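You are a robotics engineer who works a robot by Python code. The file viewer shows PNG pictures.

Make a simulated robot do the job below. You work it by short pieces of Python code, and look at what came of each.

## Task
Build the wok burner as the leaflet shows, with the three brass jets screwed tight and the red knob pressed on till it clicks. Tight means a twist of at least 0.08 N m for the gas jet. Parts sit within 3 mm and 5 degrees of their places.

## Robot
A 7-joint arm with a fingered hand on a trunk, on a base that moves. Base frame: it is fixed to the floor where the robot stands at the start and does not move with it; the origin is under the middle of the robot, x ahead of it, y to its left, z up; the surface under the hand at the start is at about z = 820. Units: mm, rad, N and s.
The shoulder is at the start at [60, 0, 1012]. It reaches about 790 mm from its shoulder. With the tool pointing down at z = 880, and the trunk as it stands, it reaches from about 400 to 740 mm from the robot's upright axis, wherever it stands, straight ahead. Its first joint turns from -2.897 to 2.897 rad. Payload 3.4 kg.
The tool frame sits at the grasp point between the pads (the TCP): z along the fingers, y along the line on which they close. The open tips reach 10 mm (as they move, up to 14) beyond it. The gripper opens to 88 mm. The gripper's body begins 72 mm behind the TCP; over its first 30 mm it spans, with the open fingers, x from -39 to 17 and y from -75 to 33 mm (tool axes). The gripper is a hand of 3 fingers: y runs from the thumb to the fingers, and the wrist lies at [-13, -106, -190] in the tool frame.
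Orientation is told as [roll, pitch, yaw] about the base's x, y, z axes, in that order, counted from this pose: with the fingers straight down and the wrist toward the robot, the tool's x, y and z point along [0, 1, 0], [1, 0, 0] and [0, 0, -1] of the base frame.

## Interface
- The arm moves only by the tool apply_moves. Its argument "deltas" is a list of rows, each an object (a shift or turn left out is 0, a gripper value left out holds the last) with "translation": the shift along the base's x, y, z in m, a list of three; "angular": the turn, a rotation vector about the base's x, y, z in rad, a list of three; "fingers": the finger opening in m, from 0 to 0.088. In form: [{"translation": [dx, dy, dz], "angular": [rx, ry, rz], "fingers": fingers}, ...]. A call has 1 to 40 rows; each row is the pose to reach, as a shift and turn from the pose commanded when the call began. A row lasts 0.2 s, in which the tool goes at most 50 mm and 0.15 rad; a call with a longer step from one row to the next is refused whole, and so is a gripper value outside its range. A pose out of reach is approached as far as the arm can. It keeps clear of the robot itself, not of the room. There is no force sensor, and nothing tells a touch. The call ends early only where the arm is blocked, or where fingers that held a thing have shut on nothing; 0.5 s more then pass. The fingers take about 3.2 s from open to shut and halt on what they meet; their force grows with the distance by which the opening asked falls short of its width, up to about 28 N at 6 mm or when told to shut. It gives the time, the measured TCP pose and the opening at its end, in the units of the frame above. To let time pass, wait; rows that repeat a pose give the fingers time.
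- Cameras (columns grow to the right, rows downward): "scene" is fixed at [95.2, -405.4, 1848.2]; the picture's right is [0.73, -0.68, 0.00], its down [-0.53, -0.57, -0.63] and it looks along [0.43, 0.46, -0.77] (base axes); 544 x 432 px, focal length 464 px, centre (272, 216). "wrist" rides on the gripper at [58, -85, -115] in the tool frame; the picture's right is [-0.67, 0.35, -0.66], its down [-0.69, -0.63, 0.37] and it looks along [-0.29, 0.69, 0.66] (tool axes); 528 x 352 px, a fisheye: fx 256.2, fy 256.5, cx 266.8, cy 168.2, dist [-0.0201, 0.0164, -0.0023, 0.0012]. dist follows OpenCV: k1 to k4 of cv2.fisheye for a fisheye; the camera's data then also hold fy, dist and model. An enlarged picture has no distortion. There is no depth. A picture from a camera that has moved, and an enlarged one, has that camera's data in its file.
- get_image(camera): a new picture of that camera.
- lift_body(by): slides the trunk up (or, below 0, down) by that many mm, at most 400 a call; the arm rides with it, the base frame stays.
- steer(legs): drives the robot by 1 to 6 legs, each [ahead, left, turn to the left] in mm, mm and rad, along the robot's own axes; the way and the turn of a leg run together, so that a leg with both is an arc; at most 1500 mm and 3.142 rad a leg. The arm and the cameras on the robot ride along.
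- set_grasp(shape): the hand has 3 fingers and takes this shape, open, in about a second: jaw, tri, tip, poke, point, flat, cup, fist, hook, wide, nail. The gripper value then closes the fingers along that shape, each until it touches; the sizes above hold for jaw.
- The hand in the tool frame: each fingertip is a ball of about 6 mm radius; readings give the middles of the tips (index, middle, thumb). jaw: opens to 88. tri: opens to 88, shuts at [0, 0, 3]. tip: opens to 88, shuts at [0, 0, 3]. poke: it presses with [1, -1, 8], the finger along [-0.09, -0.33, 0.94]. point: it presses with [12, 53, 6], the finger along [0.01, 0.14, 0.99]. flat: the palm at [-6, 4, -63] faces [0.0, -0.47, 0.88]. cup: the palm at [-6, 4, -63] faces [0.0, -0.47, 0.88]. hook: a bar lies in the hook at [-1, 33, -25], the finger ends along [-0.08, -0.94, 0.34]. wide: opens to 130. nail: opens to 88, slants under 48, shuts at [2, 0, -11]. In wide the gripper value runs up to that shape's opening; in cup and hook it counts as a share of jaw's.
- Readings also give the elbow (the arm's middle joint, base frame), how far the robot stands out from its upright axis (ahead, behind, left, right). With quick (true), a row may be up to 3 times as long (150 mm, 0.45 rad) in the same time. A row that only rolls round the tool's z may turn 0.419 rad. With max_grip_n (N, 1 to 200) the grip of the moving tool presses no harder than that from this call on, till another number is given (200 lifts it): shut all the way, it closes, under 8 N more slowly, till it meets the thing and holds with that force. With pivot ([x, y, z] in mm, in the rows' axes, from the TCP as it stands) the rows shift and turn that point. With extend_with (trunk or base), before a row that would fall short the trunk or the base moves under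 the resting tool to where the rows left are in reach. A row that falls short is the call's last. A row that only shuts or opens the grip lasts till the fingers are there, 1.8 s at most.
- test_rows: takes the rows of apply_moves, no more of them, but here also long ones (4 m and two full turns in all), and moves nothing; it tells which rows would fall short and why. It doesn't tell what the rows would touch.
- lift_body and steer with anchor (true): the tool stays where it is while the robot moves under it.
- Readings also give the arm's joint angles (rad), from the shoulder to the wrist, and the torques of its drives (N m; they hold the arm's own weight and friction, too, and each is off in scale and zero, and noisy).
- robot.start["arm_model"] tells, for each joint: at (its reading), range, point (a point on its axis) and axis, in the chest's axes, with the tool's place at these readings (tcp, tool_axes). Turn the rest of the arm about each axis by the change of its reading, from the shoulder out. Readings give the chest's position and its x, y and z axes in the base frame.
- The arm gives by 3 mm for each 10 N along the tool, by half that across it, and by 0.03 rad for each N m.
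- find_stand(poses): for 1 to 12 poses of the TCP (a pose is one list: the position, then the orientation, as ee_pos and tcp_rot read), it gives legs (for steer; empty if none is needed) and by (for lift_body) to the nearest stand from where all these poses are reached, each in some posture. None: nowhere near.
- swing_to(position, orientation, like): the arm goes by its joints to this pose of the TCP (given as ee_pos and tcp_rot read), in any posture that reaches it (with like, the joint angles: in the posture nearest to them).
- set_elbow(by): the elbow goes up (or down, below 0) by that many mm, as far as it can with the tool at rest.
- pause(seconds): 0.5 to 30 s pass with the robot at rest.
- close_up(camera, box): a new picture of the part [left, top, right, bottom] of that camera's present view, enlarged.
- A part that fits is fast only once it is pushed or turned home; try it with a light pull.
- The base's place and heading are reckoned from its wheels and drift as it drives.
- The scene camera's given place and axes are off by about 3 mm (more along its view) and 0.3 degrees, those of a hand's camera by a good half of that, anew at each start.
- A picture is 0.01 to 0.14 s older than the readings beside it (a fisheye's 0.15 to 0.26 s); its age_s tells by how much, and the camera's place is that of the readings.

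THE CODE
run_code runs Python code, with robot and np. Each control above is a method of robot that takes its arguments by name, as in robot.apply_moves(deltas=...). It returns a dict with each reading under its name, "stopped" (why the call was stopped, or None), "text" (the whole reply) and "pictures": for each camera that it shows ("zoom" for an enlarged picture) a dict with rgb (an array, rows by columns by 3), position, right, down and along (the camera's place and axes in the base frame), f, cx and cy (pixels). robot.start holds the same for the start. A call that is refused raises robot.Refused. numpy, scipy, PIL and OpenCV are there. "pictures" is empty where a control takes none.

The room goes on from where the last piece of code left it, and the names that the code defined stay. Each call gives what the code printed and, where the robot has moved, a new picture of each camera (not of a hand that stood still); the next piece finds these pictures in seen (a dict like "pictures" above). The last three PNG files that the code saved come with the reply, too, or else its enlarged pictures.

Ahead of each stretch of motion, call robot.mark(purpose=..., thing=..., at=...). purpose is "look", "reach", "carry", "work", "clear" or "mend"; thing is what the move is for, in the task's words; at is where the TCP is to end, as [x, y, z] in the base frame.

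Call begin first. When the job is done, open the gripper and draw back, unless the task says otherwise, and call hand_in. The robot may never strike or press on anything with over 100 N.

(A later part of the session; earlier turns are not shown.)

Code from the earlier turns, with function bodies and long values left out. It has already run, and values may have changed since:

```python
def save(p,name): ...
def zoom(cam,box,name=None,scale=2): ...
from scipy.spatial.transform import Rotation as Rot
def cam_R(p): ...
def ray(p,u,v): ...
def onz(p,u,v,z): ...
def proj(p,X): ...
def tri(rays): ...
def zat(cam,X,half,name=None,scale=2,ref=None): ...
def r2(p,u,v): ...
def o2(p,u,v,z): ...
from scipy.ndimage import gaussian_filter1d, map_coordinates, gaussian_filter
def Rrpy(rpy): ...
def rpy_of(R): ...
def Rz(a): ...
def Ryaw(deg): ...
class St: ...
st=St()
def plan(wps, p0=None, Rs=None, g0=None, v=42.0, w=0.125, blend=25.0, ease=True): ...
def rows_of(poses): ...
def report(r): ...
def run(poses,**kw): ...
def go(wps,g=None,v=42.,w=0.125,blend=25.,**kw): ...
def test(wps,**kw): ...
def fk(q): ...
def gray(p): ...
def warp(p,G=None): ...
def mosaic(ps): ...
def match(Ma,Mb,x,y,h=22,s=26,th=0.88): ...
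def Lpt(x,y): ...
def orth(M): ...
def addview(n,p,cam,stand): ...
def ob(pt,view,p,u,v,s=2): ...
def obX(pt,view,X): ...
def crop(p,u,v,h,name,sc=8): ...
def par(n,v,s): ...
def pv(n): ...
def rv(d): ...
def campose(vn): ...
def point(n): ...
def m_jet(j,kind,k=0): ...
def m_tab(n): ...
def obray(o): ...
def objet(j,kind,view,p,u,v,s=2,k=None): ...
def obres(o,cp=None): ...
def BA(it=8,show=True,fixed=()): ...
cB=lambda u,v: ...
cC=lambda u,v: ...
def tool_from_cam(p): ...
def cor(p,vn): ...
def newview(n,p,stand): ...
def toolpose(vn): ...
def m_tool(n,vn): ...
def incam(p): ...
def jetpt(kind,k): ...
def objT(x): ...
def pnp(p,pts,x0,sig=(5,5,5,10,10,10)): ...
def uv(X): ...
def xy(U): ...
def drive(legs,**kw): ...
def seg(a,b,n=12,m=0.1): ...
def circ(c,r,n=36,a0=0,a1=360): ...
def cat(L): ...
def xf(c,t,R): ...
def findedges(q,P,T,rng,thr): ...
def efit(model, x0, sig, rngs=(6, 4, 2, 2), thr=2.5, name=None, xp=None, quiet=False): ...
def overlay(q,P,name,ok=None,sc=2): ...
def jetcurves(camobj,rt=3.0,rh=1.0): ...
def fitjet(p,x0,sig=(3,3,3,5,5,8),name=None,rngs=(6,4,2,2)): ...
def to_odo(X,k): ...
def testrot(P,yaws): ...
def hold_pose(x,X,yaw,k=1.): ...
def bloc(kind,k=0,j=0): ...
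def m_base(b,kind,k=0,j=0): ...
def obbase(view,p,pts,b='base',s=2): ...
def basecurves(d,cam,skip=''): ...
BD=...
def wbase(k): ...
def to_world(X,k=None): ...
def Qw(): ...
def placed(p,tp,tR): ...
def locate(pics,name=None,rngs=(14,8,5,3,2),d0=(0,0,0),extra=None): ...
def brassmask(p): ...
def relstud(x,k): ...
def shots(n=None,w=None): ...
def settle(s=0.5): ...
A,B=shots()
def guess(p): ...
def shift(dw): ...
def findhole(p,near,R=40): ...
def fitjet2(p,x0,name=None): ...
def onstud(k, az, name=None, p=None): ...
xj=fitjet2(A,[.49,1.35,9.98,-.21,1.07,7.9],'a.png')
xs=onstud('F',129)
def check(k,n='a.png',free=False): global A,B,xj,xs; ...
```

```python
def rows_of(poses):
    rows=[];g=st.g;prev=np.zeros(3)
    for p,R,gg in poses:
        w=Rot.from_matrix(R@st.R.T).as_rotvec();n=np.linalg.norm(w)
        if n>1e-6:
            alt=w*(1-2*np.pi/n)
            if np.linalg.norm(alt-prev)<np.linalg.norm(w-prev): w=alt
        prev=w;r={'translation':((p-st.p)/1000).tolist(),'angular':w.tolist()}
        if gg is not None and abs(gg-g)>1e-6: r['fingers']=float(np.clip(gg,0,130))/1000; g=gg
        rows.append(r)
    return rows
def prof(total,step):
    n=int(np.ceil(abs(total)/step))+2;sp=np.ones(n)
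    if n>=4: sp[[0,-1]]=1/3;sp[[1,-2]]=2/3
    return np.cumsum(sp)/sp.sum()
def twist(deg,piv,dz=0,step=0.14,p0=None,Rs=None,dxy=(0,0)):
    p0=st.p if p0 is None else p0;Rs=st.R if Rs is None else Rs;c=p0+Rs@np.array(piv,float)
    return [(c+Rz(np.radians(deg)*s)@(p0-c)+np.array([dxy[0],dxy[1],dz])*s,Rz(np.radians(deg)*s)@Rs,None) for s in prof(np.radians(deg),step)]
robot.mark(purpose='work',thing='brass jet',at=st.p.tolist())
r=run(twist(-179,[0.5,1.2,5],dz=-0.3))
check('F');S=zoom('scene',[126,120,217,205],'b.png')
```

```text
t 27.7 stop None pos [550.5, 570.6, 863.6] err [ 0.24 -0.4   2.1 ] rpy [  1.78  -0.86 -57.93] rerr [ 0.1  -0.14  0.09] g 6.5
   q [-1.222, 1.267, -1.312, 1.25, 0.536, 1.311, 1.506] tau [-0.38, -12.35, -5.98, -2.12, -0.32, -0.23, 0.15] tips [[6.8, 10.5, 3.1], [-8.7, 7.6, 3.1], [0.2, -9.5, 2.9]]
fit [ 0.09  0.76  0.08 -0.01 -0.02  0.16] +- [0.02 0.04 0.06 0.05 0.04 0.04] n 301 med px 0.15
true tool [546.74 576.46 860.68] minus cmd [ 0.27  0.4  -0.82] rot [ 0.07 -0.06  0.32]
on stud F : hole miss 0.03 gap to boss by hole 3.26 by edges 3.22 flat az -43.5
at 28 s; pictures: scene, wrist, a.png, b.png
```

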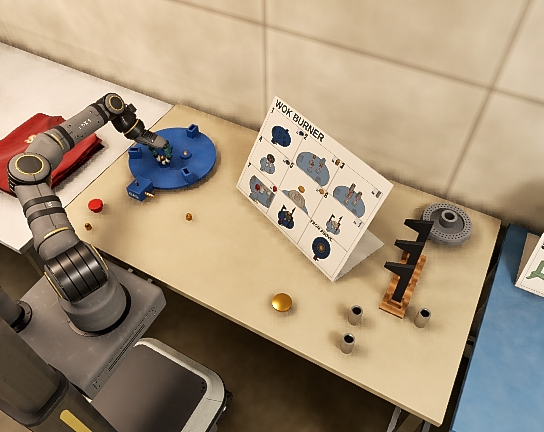

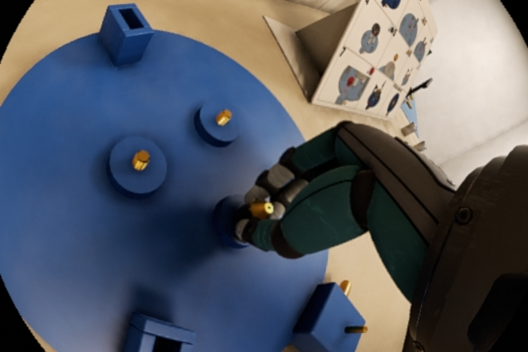

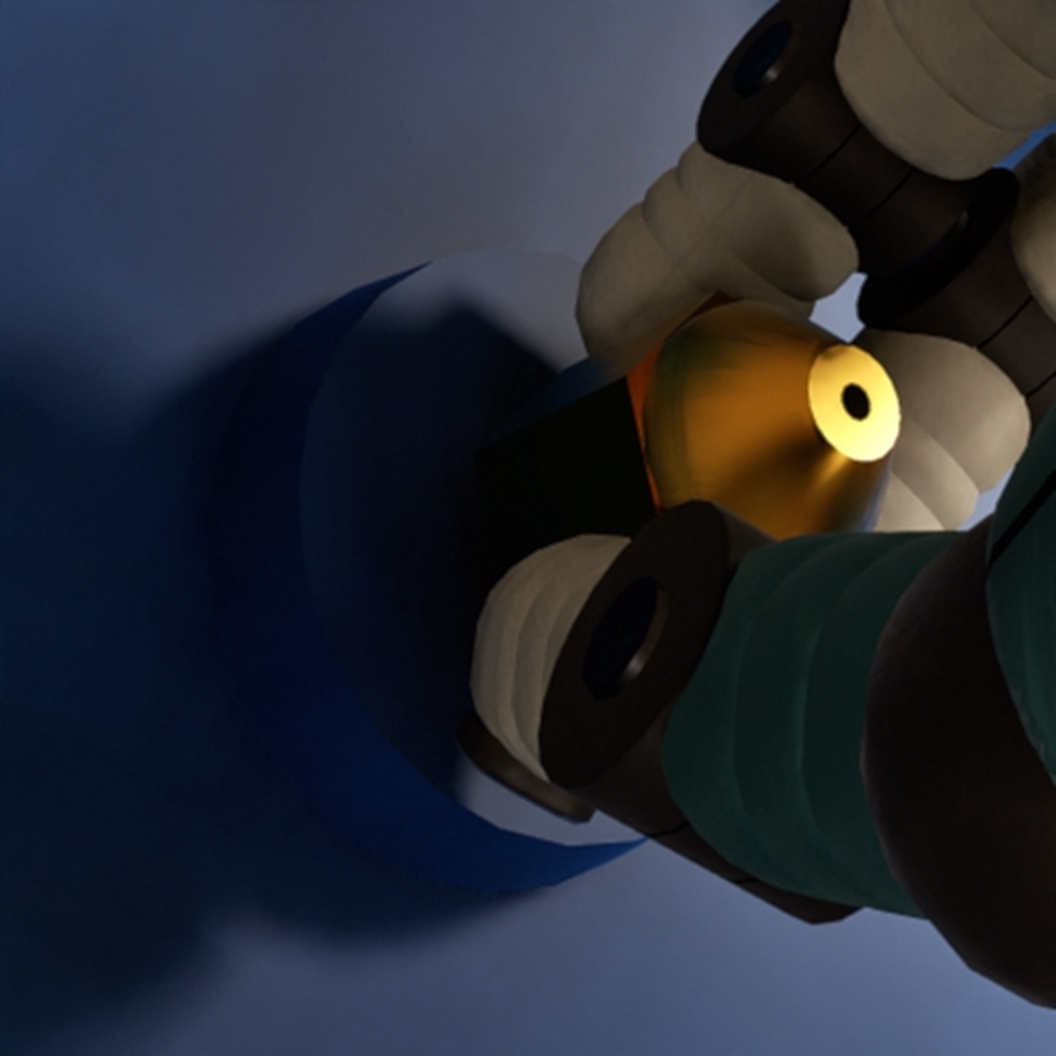

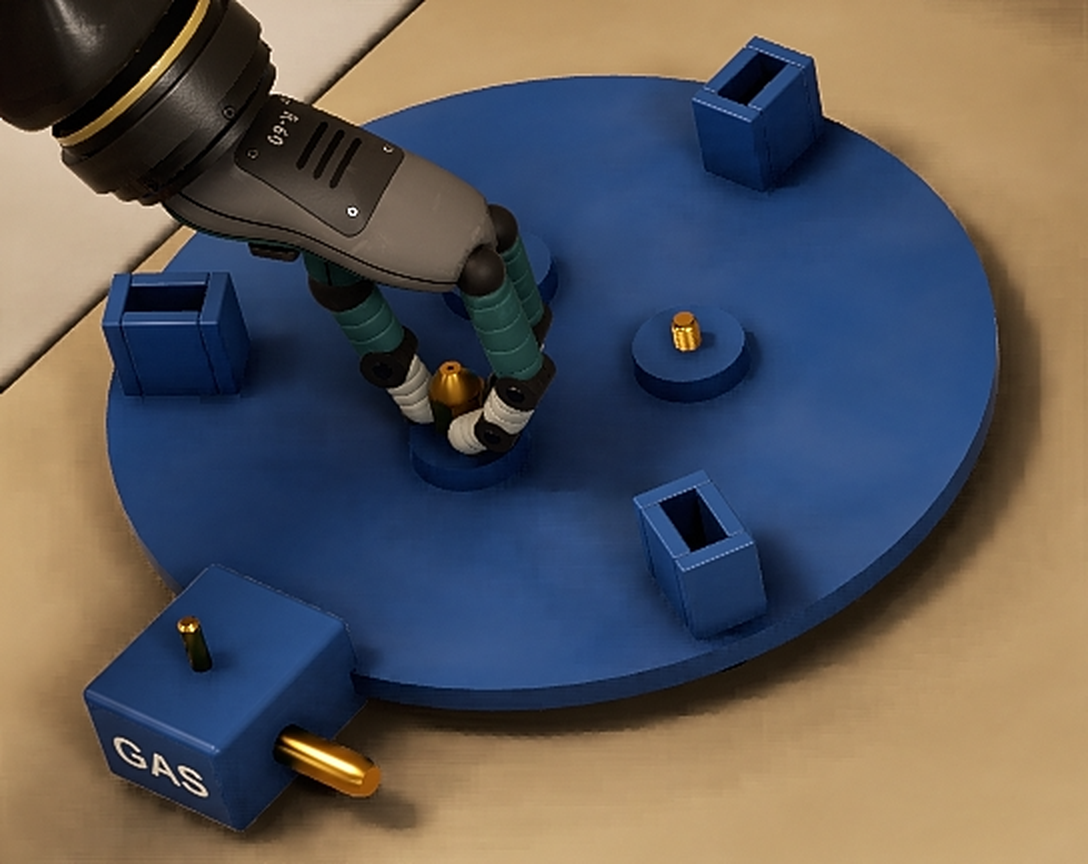

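```python
OFF=np.array([0.65,0.2,-2.0])
def yaw_now(): return np.degrees(rpy_of(st.R)[2])
PIV=np.array([-0.3,0.8,0])
def studpose(k,gap,yaw):
    R=Ryaw(yaw);S_=wbase(('stud',k)).copy();S_[2]=BD[1]+gap+11.3
    return to_odo(S_-OFF,st.stand)-R@PIV,R
def regrip(k,gap,y0,N=12):
    p,R=studpose(k,gap,y0);back=(y0-yaw_now())%360
    ps=twist(back,PIV,step=0.145);dp=p-ps[-1][0];dR=Rot.from_matrix(R@ps[-1][1].T).as_rotvec();S_=prof(np.radians(back),0.145)
    ps=[(a+dp*s,Rot.from_rotvec(dR*s).as_matrix()@b,None) for (a,b,_),s in zip(ps,S_)]
    return run([(st.p,st.R,28)]+ps+[(ps[-1][0],ps[-1][1],0)],max_grip_n=N)
def stroke(deg): return run(twist(-deg,PIV,dz=-1.25*deg/360,step=0.145))
r=regrip('F',3.2,130);check('F','b.png')
r=stroke(195);check('F')
```

```text
t 36.6 stop None pos [552.8, 568.1, 865.6] err [ 0.78 -1.22  1.27] rpy [  0.23   0.   129.95] rerr [-0.15  0.18 -0.05] g 3.1
   q [0.113, 0.969, 0.473, 1.042, 0.255, 1.33, -1.84] tau [-0.99, -13.34, 1.67, -3.69, 0.41, 0.68, 0.18] tips [[4.9, 12.7, 3.9], [-8.7, 7.6, 3.1], [-1.6, -9.0, 3.1]]
fit [1.14 0.23 0.05 0.01 0.01 0.18] +- [0.03 0.04 0.05 0.03 0.04 0.04] n 355 med px 0.2
true tool [550.28 573.91 862.75] minus cmd [ 2.04 -0.48 -1.58] rot [-0.12  0.12  0.29]
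on stud F : hole miss 0.06 gap to boss by hole 3.35 by edges 3.3 flat az 139.5
t 42.6 stop None pos [550.0, 571.3, 864.6] err [-1.67  0.32  0.94] rpy [  0.06   0.29 -64.74] rerr [0.28 0.07 0.26] g 3.0
   q [-1.114, 1.236, -1.216, 1.119, 0.464, 1.428, 1.635] tau [2.33, -13.22, -6.69, -2.58, -0.93, -0.96, 0.35] tips [[5.0, 12.0, 2.3], [-8.9, 8.0, 3.2], [0.1, -10.3, 2.9]]
fit [ 0.61  0.54 -0.12  0.08  0.04  0.12] +- [0.02 0.04 0.06 0.05 0.04 0.04] n 321 med px 0.16
true tool [547.24 576.96 862.19] minus cmd [-0.63  0.91 -1.46] rot [0.4  0.08 0.35]
on stud F : hole miss 0.08 gap to boss by hole 2.62 by edges 2.6 flat az -54.8
at 43 s; pictures: scene, wrist, b.png, a.png
```

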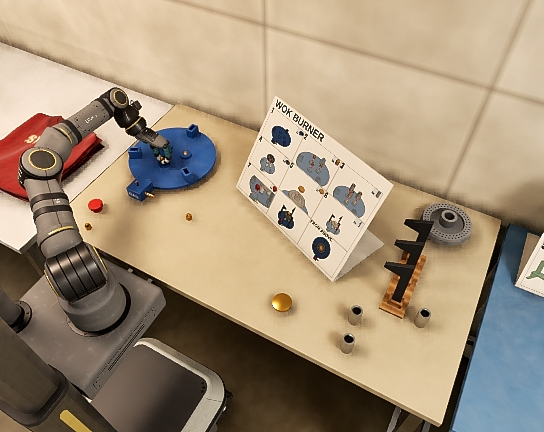

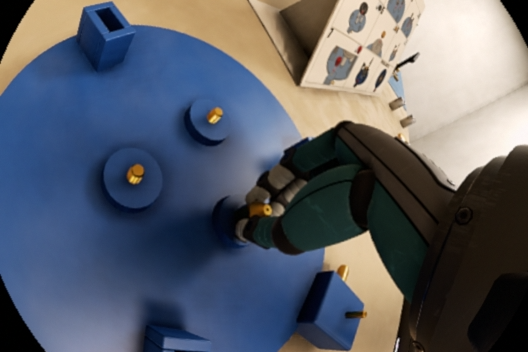

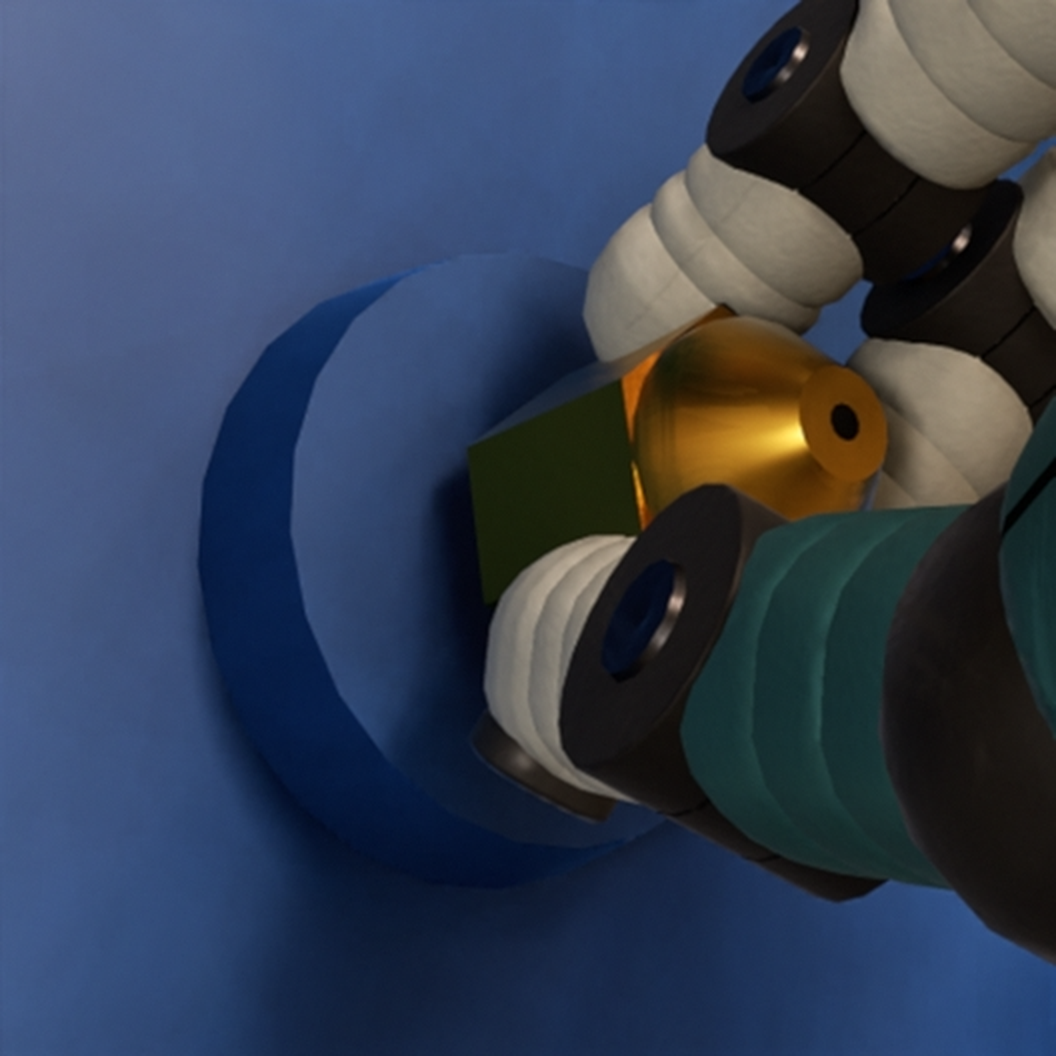

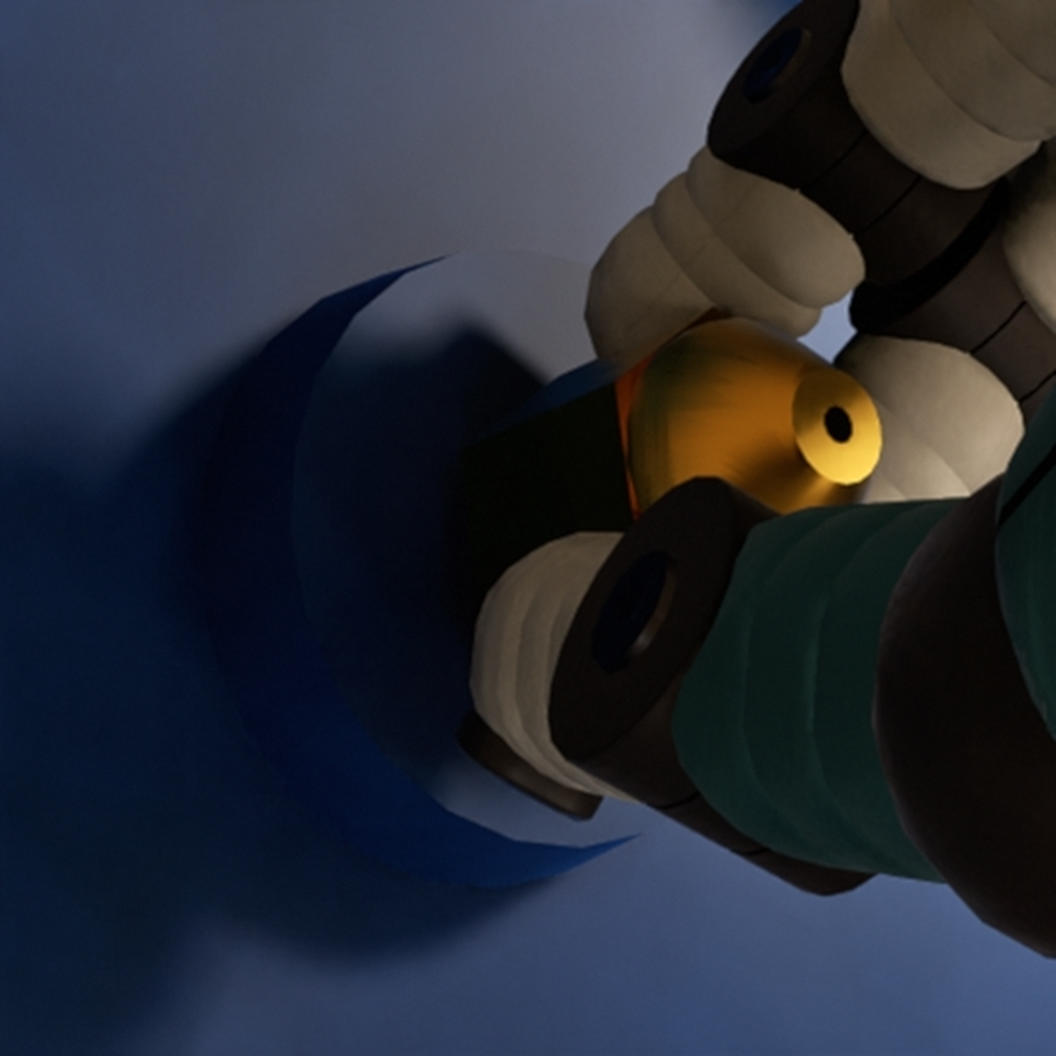

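```python
PIV=np.array([0.2,1.9,0])
def gapnow(): return xs[0]+pv('bdim')[1]-BD[1]
def startyaw(near,lead=5):
    y=xs[1]-lead;return y+60*np.round((near-y)/60)
for i in range(3):
    g0=gapnow();y0=startyaw(122,3)
    r=regrip('F',g0,y0)
    if r['stopped']: break
    r=stroke(y0+63)
    if r['stopped']: break
    check('F')
    if g0-gapnow()<0.45: break
S=zoom('scene',[126,120,217,205],'b.png')
```

```text
t 51.2 stop None pos [554.5, 567.7, 864.1] err [ 1.59 -0.92  0.37] rpy [  0.34   0.34 121.81] rerr [-0.47  0.11 -0.35] g 6.9
   q [0.148, 0.906, 0.475, 1.161, 0.291, 1.203, -1.758] tau [0.47, -14.11, 1.11, -4.51, 0.23, 0.3, 0.07] tips [[4.8, 14.0, 3.9], [-9.4, 8.6, 2.9], [0.4, -9.1, 2.1]]
t 56.8 stop None pos [549.8, 570.7, 863.0] err [-0.89 -1.03 -0.09] rpy [  0.17  -0.46 -62.85] rerr [-0.33 -0.36  0.15] g 6.0
   q [-1.134, 1.234, -1.22, 1.14, 0.452, 1.401, 1.616] tau [-0.05, -15.07, -6.04, -3.15, -0.33, -0.57, 0.21] tips [[4.0, 12.7, 3.8], [-9.0, 8.0, 3.1], [0.4, -9.1, 2.1]]
fit [0.06 1.25 0.6  0.03 0.02 0.14] +- [0.03 0.04 0.06 0.05 0.04 0.04] n 301 med px 0.16
true tool [546.76 577.69 861.76] minus cmd [-0.14  0.9  -1.33] rot [ 0.14 -0.26  0.18]
on stud F : hole miss 0.08 gap to boss by hole 2.0 by edges 1.98 flat az -55.0
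t 65.7 stop None pos [554.8, 567.4, 863.8] err [ 1.89 -1.22  0.68] rpy [  0.11   0.29 121.87] rerr [-0.3  -0.05 -0.17] g 7.9
   q [0.157, 0.906, 0.487, 1.169, 0.283, 1.194, -1.756] tau [-0.28, -13.47, 1.47, -3.81, 0.32, 0.55, 0.14] tips [[5.2, 12.9, 3.1], [-9.0, 8.0, 3.1], [0.4, -9.1, 2.1]]
t 71.3 stop None pos [549.5, 572.2, 862.9] err [-1.19  0.47  0.42] rpy [  0.11  -0.23 -63.03] rerr [-0.15 -0.21 -0.03] g 7.8
   q [-1.136, 1.225, -1.21, 1.147, 0.443, 1.398, 1.62] tau [0.06, -15.0, -6.35, -2.88, -0.6, -0.49, 0.15] tips [[5.2, 12.9, 3.1], [-9.1, 6.9, 3.6], [0.4, -9.1, 2.1]]
fit [-0.28  0.3   0.09 -0.   -0.01  0.21] +- [0.02 0.04 0.06 0.05 0.04 0.04] n 302 med px 0.15
true tool [545.78 577.48 860.58] minus cmd [-1.12  0.69 -1.9 ] rot [-0.11 -0.15  0.31]
on stud F : hole miss 0.07 gap to boss by hole 1.38 by edges 1.36 flat az -55.9
t 79.9 stop None pos [552.1, 567.7, 862.6] err [-0.78 -0.9   0.11] rpy [  0.23   0.34 121.01] rerr [-0.41  0.02 -0.09] g 8.3
   q [0.169, 0.906, 0.508, 1.176, 0.267, 1.182, -1.735] tau [0.52, -13.77, 1.21, -4.41, 0.13, 0.3, 0.08] tips [[5.1, 12.9, 4.1], [-10.2, 7.7, 2.7], [0.6, -10.2, 1.6]]
t 85.3 stop None pos [550.5, 570.5, 862.6] err [-0.19 -1.23  0.75] rpy [  0.17  -0.4  -62.97] rerr [-0.28 -0.34  0.03] g 6.2
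   q [-1.129, 1.227, -1.204, 1.141, 0.438, 1.398, 1.623] tau [0.26, -14.05, -5.95, -3.5, -0.44, -0.49, 0.24] tips [[4.1, 11.7, 4.0], [-9.0, 8.6, 2.7], [0.6, -10.2, 1.6]]
fit [0.34 0.81 0.07 0.06 0.01 0.16] +- [0.02 0.04 0.06 0.05 0.04 0.04] n 300 med px 0.15
true tool [547.15 577.19 860.52] minus cmd [ 0.25  0.4  -1.33] rot [-0.18 -0.21  0.14]
on stud F : hole miss 0.04 gap to boss by hole 0.76 by edges 0.73 flat az -54.4
at 86 s; pictures: scene, wrist, a.png, b.png
```

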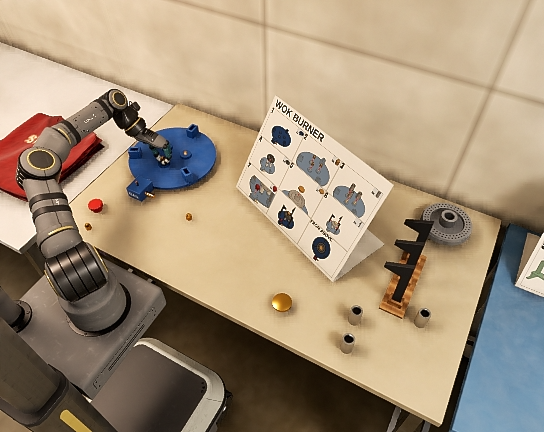

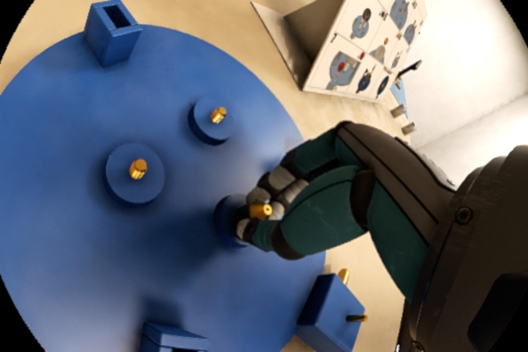

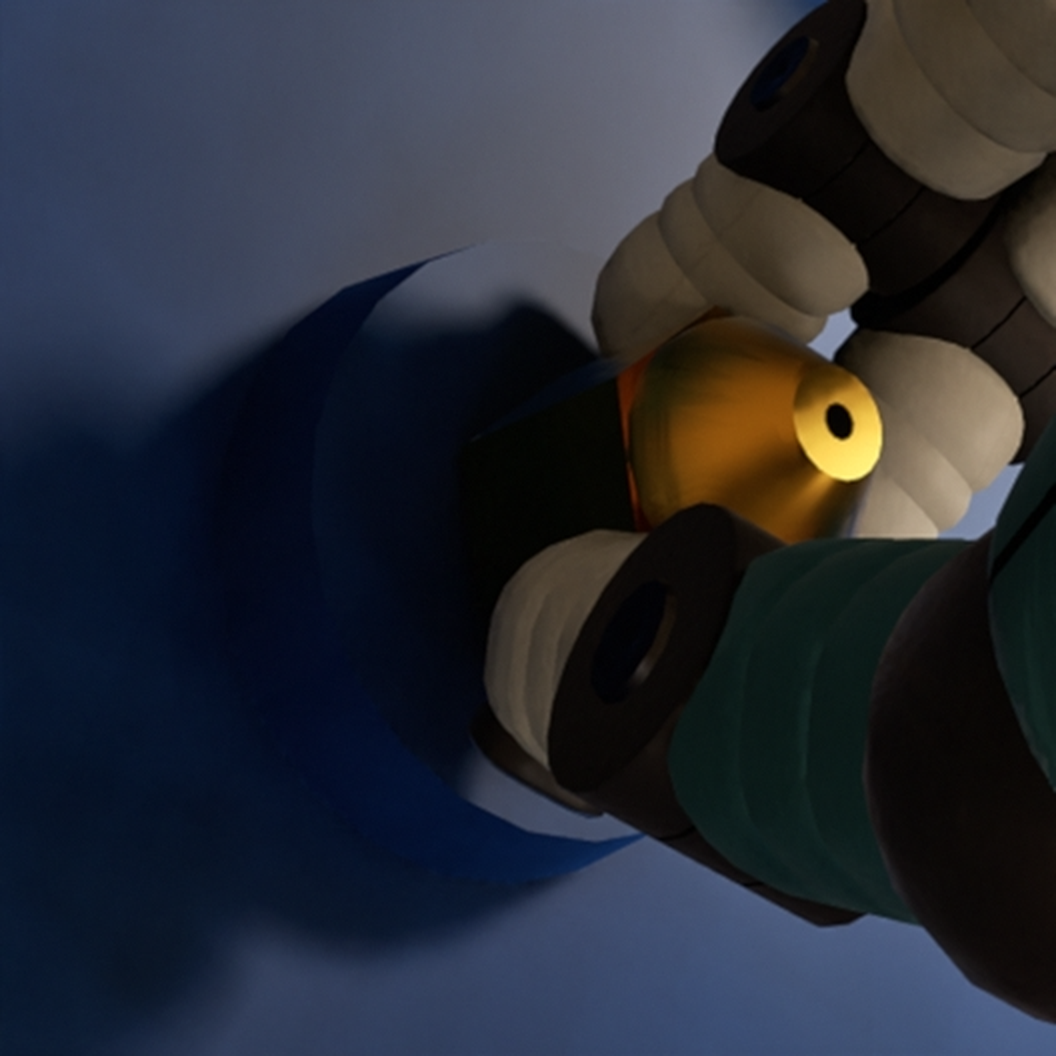

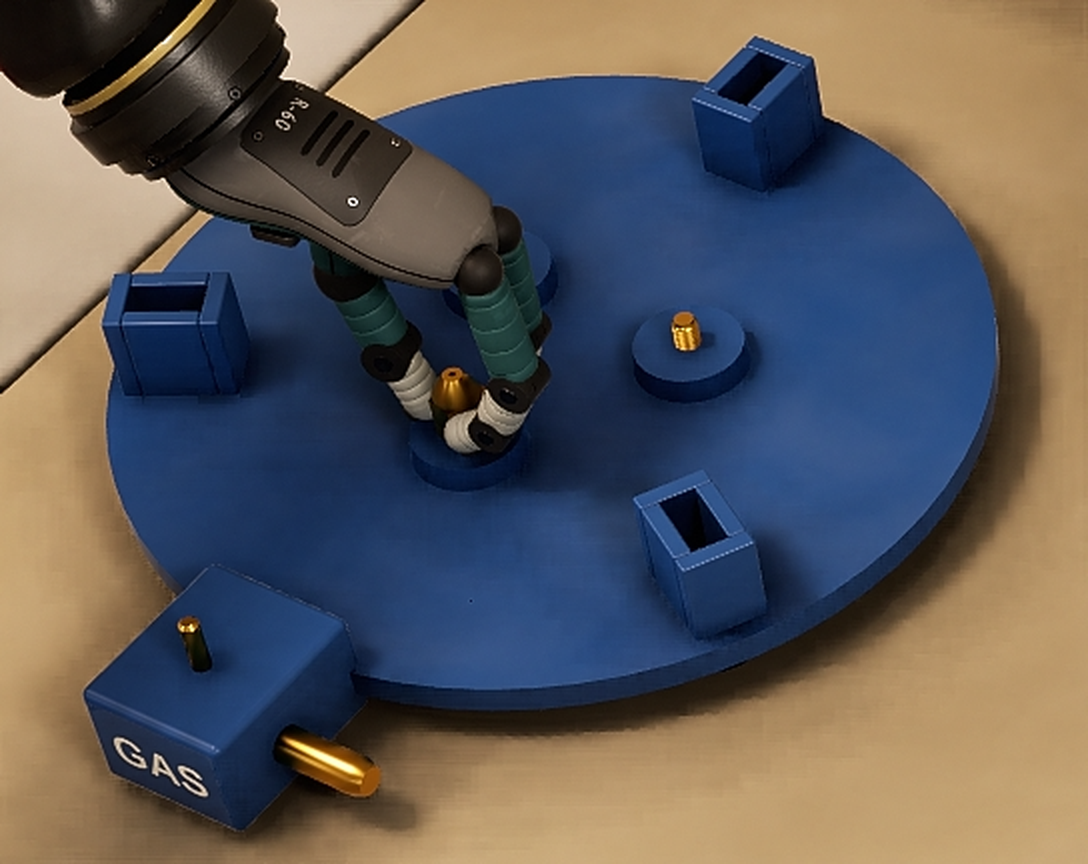

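```python
g0=gapnow();y0=startyaw(122,3)
r=regrip('F',g0,y0,N=16)
r=stroke(y0+66)
check('F')
```

```text
t 94.9 stop None pos [554.2, 568.2, 862.2] err [ 1.28 -0.43  0.34] rpy [ -0.06   0.06 122.44] rerr [-0.02 -0.08 -0.13] g 7.7
   q [0.187, 0.923, 0.545, 1.168, 0.234, 1.19, -1.744] tau [-1.26, -13.59, 2.49, -3.83, 0.71, 0.8, 0.2] tips [[4.7, 12.4, 3.5], [-8.3, 7.3, 2.6], [-0.2, -9.0, 2.2]]
t 100.5 stop None pos [548.7, 570.8, 861.4] err [-2.08 -0.98  0.19] rpy [ -0.06  -0.4  -65.89] rerr [-0.39 -0.11  0.11] g 6.4
   q [-1.105, 1.248, -1.208, 1.094, 0.456, 1.449, 1.665] tau [-0.46, -14.38, -5.46, -2.68, -0.26, -0.45, 0.22] tips [[6.0, 11.9, 2.9], [-10.2, 7.9, 3.0], [-2.3, -8.6, 1.4]]
fit [-0.15  1.29 -0.39 -0.    0.02  0.12] +- [0.02 0.04 0.06 0.05 0.04 0.04] n 308 med px 0.16
true tool [545.52 577.41 858.97] minus cmd [-1.46  0.56 -2.24] rot [-0.35 -0.02  0.23]
on stud F : hole miss 0.05 gap to boss by hole 0.17 by edges 0.13 flat az -39.2
at 101 s; pictures: scene, wrist, a.png
```

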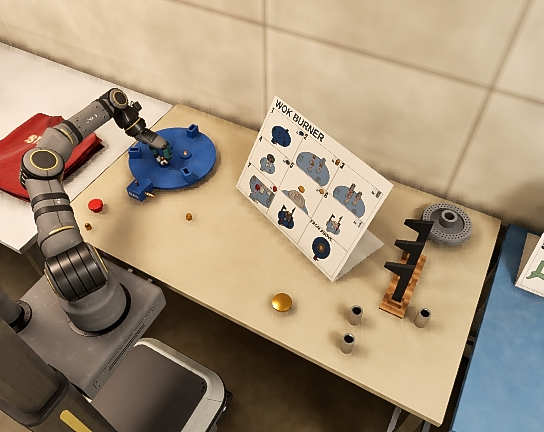

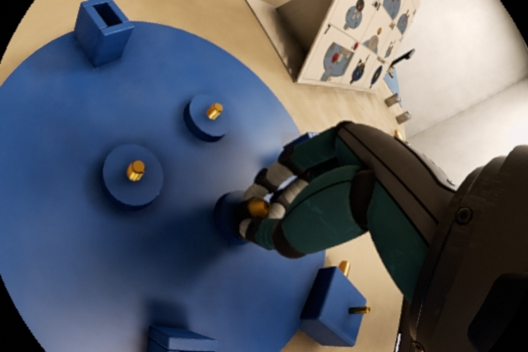

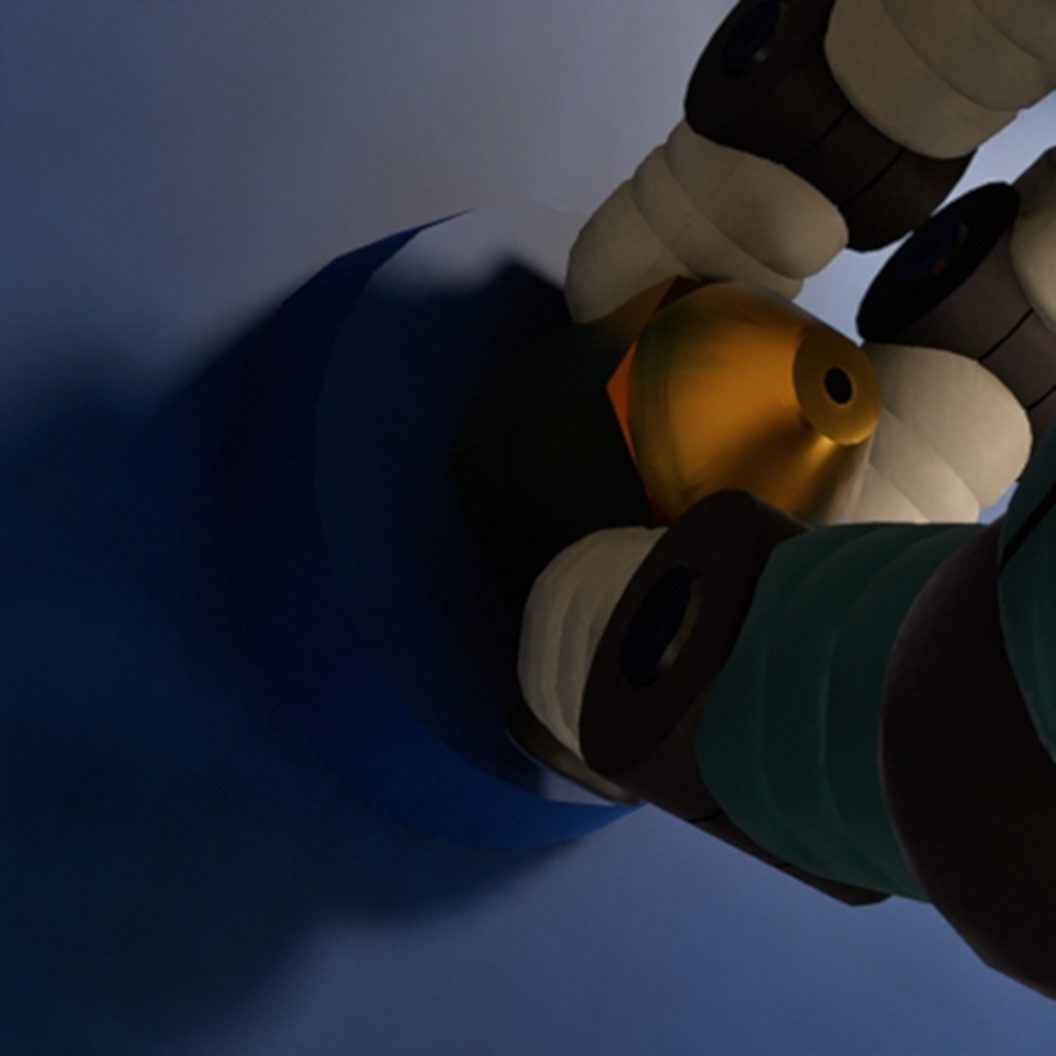

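```python
def taus(n=1):
    T=[robot.get_image(camera='scene').get('joint torques') for _ in range(n)];return T
r=regrip('F',0.3,27,N=26)
check('F','a.png');print(taus(3))
r=run(twist(-38,PIV,step=0.08));check('F','b.png');print(taus(3))
S=zoom('scene',[126,120,217,205],'c.png')
```

```text
t 107.1 stop None pos [549.8, 568.8, 861.9] err [-0.33 -0.28  0.47] rpy [-0.11 -0.17 27.04] rerr [-0.02 -0.21  0.04] g 5.8
   q [-0.78, 0.466, -0.489, 1.89, 0.319, 0.206, -0.045] tau [0.45, -10.18, -3.08, -4.24, -0.15, -0.26, 0.11] tips [[4.8, 10.9, 4.0], [-10.0, 9.3, 2.8], [-0.6, -8.1, 2.2]]
fit [ 0.04  1.13  0.15 -0.01  0.01  0.31] +- [0.03 0.03 0.04 0.03 0.03 0.06] n 373 med px 0.26
true tool [546.21 575.07 859.95] minus cmd [-0.14  0.93 -1.48] rot [-0.05 -0.19  0.4 ]
on stud F : hole miss 0.01 gap to boss by hole 0.21 by edges 0.21 flat az 20.9
[None, None, None]
t 110.4 stop None pos [549.6, 572.9, 861.7] err [-0.23  2.61  0.27] rpy [  0.23  -0.11 -10.71] rerr [ 0.2  -0.16  0.29] g 3.4
   q [-1.326, 0.864, -1.096, 1.721, 0.353, 0.576, 0.808] tau [2.36, -10.76, -6.79, -1.68, -0.68, 0.39, 0.1] tips [[6.6, 7.8, 3.1], [-13.0, 8.5, 3.1], [-4.9, -8.6, 1.2]]
fit [-0.28  1.54  0.47 -0.01  0.07  0.27] +- [0.03 0.03 0.04 0.03 0.03 0.04] n 361 med px 0.21
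true tool [545.55 578.59 859.73] minus cmd [-0.49  3.24 -1.71] rot [ 0.23 -0.03  0.61]
on stud F : hole miss 0.05 gap to boss by hole 0.2 by edges 0.2 flat az 10.2
[None, None, None]
at 111 s; pictures: scene, wrist, a.png, b.png, c.png
```

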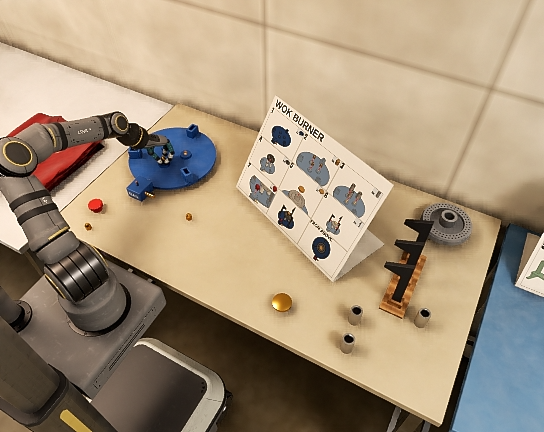

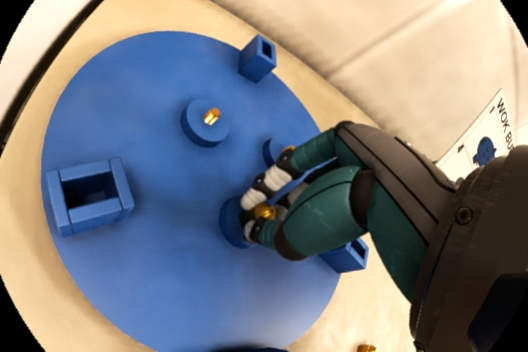

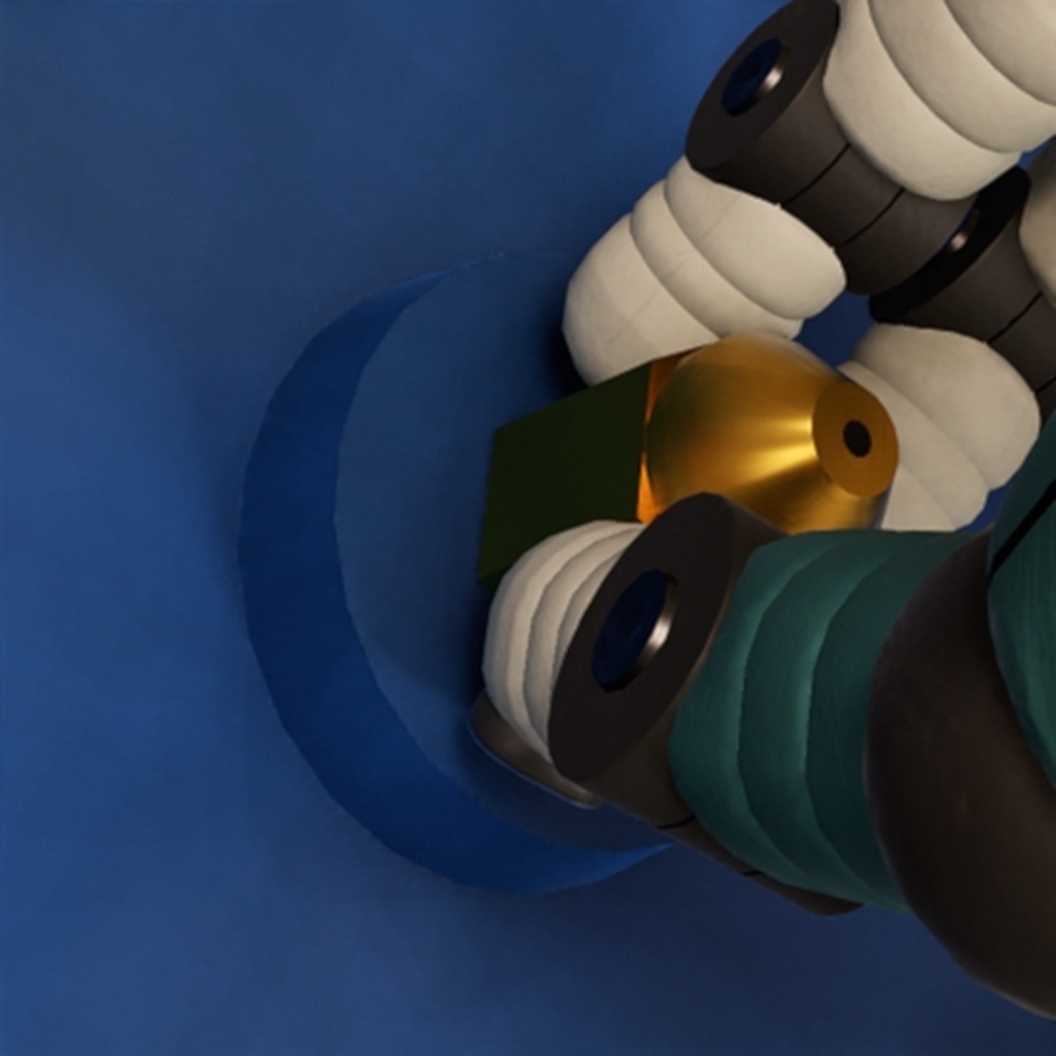

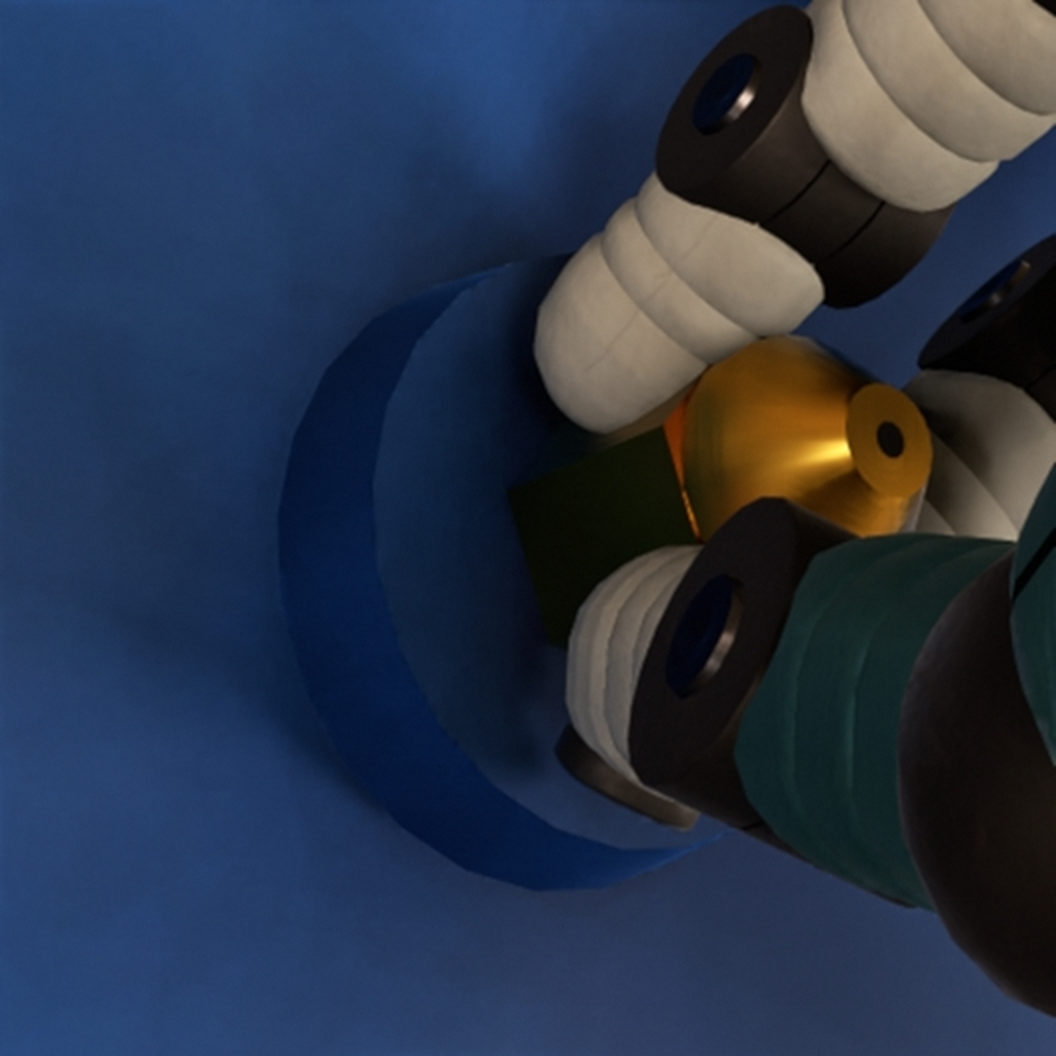

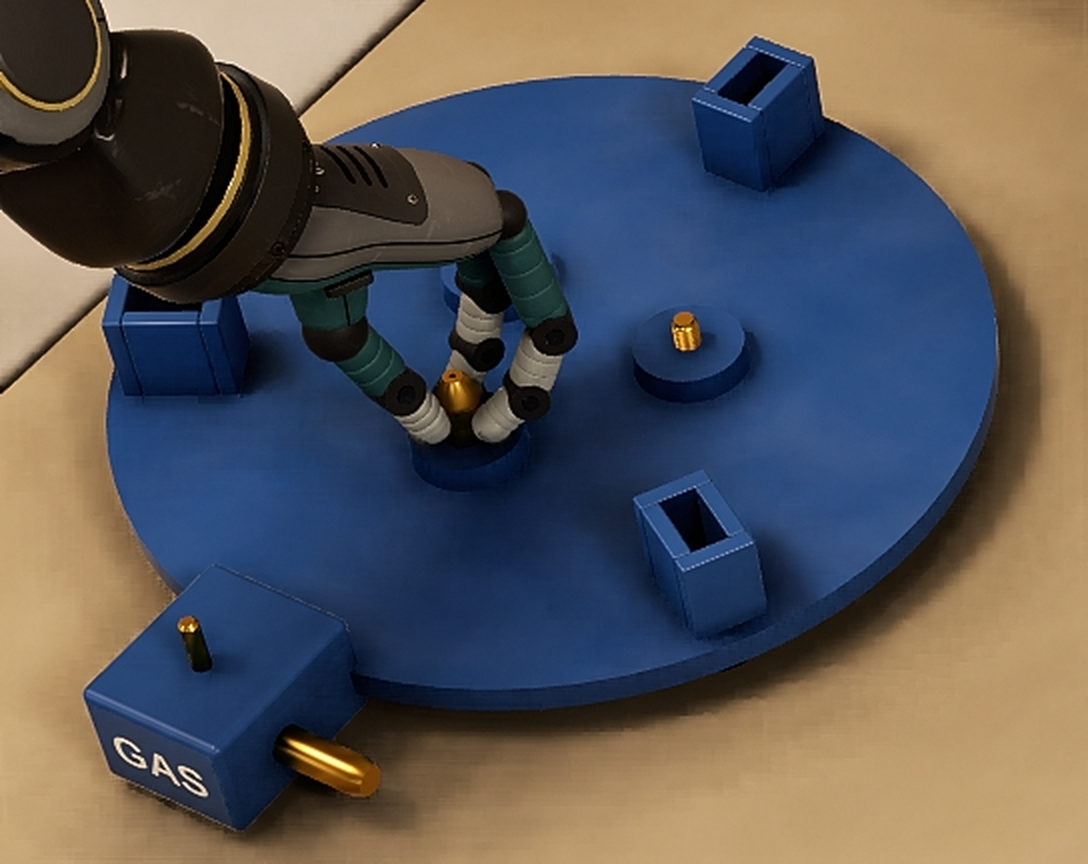

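```python
def tavg(n=8):
    T=[];Q=[]
    for _ in range(n): r=settle();T.append(r['joint torques']);Q.append(r['joint angles'])
    return np.mean(T,0),np.std(T,0),np.mean(Q,0)
def wrench(dt,q,sd,pt=(0,1,4)):
    p,R,P,Ax=fk(q);p=p+R@np.array(pt);J=np.c_[np.cross(Ax,(p-P)/1000),Ax]
    Jw=J/np.array(sd)[:,None];C=np.linalg.inv(Jw.T@Jw+np.diag([0,0,0,1/.1**2,1/.1**2,0]));W=C@Jw.T@(dt/sd)
    print('wrench by hand',np.round(W,3).tolist(),'+-',np.round(np.sqrt(np.diag(C)),3).tolist(),'res',dt-J@W);return W
t1,s1,q1=tavg(8);print(t1,s1)
r=run([(st.p,st.R,28)])
t0,s0,q0=tavg(8);print(t0,s0)
W=wrench(t1-t0,q1,np.hypot(s0,s1)/2)
check('F','a.png')
```

```text
[ -1.06 -10.29  -3.81  -1.01  -0.31   1.89  -0.13] [2.04 0.47 1.83 0.8  0.38 0.74 0.14]
t 117.0 stop None pos [548.9, 570.5, 861.4] err [-0.93  0.21 -0.03] rpy [  0.17   0.06 -11.12] rerr [ 0.18  0.02 -0.12] g 28.6
   q [-1.321, 0.864, -1.096, 1.721, 0.353, 0.581, 0.808] tau [0.36, -10.46, -4.94, -3.63, -0.16, -0.32, 0.07] tips [[5.0, 21.2, 3.6], [-8.5, 20.3, 3.3], [-0.1, -22.3, 3.4]]
[ -0.04 -10.52  -5.09  -3.57  -0.19  -0.23   0.1 ] [0.06 0.07 0.07 0.05 0.01 0.01 0.02]
wrench by hand [-10.725, -1.49, 1.498, -0.004, 0.002, -0.065] +- [1.563, 0.892, 1.021, 0.097, 0.099, 0.111] res [ 0.01  0.02 -0.08 -0.06 -0.01  0.07  0.  ]
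fit [ 0.71  0.98 -0.08  0.03  0.02  0.32] +- [0.03 0.03 0.04 0.04 0.03 0.04] n 354 med px 0.21
true tool [546.38 576.22 859.78] minus cmd [ 0.34  0.87 -1.65] rot [0.13 0.13 0.25]
on stud F : hole miss 0.02 gap to boss by hole 0.18 by edges 0.27 flat az 10.3
at 122 s; pictures: scene, wrist, a.png
```

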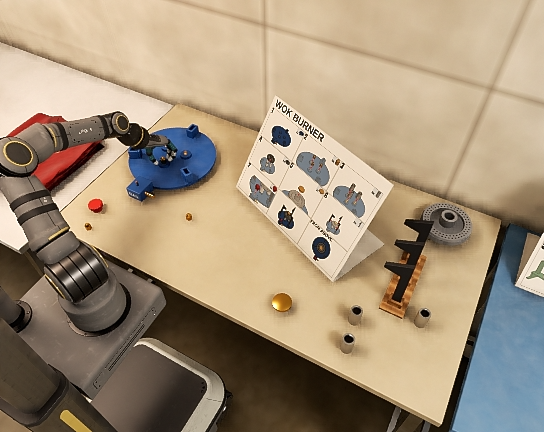

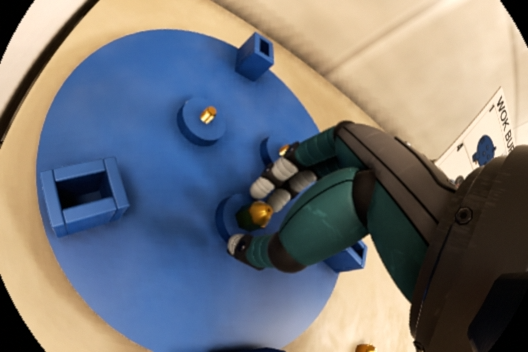

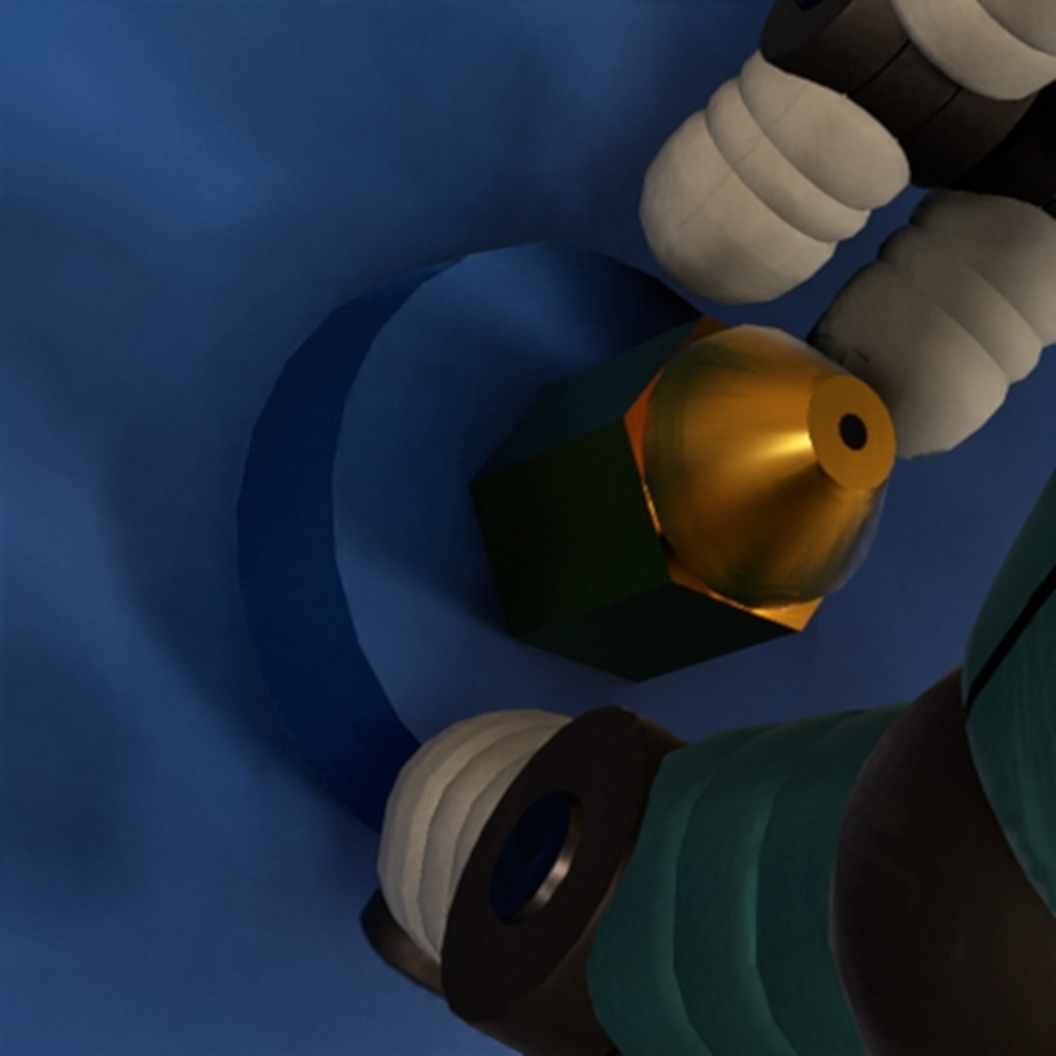

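```python
sdn=np.array([.08,.08,.08,.07,.02,.02,.02])
W=wrench(np.array([2.36,-10.76,-6.79,-1.68,-0.68,0.39,0.1])-t0,q1,sdn)
W=wrench(t1-t0,q1,sdn/2)
W=wrench(np.array([2.36,-10.76,-6.79,-1.68,-0.68,0.39,0.1])-t0,q1,sdn,pt=(-2.5,3,4))
W=wrench(t1-t0,q1,sdn/2,pt=(-1,4,4))
p,R,P,Ax=fk(q1);print(np.round(np.c_[np.cross(Ax,(p-P)/1000),Ax],3).tolist())
```

```text
wrench by hand [-2.094, -5.453, 2.054, 0.301, 0.033, -0.003] +- [0.362, 0.189, 0.209, 0.052, 0.068, 0.045] res [ 0.17 -0.27  0.23  0.05 -0.01 -0.01  0.  ]
wrench by hand [-10.486, -1.281, 1.767, -0.066, 0.126, -0.141] +- [0.219, 0.106, 0.105, 0.029, 0.043, 0.025] res [-0.01  0.04 -0.04 -0.02  0.01  0.   -0.  ]
wrench by hand [-2.089, -5.448, 2.049, 0.305, 0.035, 0.005] +- [0.362, 0.189, 0.209, 0.052, 0.068, 0.045] res [ 0.17 -0.27  0.23  0.05 -0.01 -0.01  0.  ]
wrench by hand [-10.488, -1.28, 1.767, -0.062, 0.129, -0.114] +- [0.219, 0.106, 0.105, 0.029, 0.043, 0.025] res [-0.01  0.04 -0.04 -0.02  0.01  0.   -0.  ]
[[0.168, -0.471, -0.0, -0.0, 0.0, -1.0], [-0.037, -0.144, -0.279, -0.969, 0.247, 0.001], [-0.219, 0.333, -0.317, 0.188, 0.739, 0.647], [-0.223, -0.356, -0.253, -0.3, 0.67, -0.679], [-0.009, 0.126, -0.031, 0.898, -0.041, -0.438], [-0.185, -0.076, -0.082, -0.171, 0.885, -0.433], [0.023, 0.021, 0.008, 0.531, -0.288, -0.797]]
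at 122 s; pictures: none, as the robot has not moved
```

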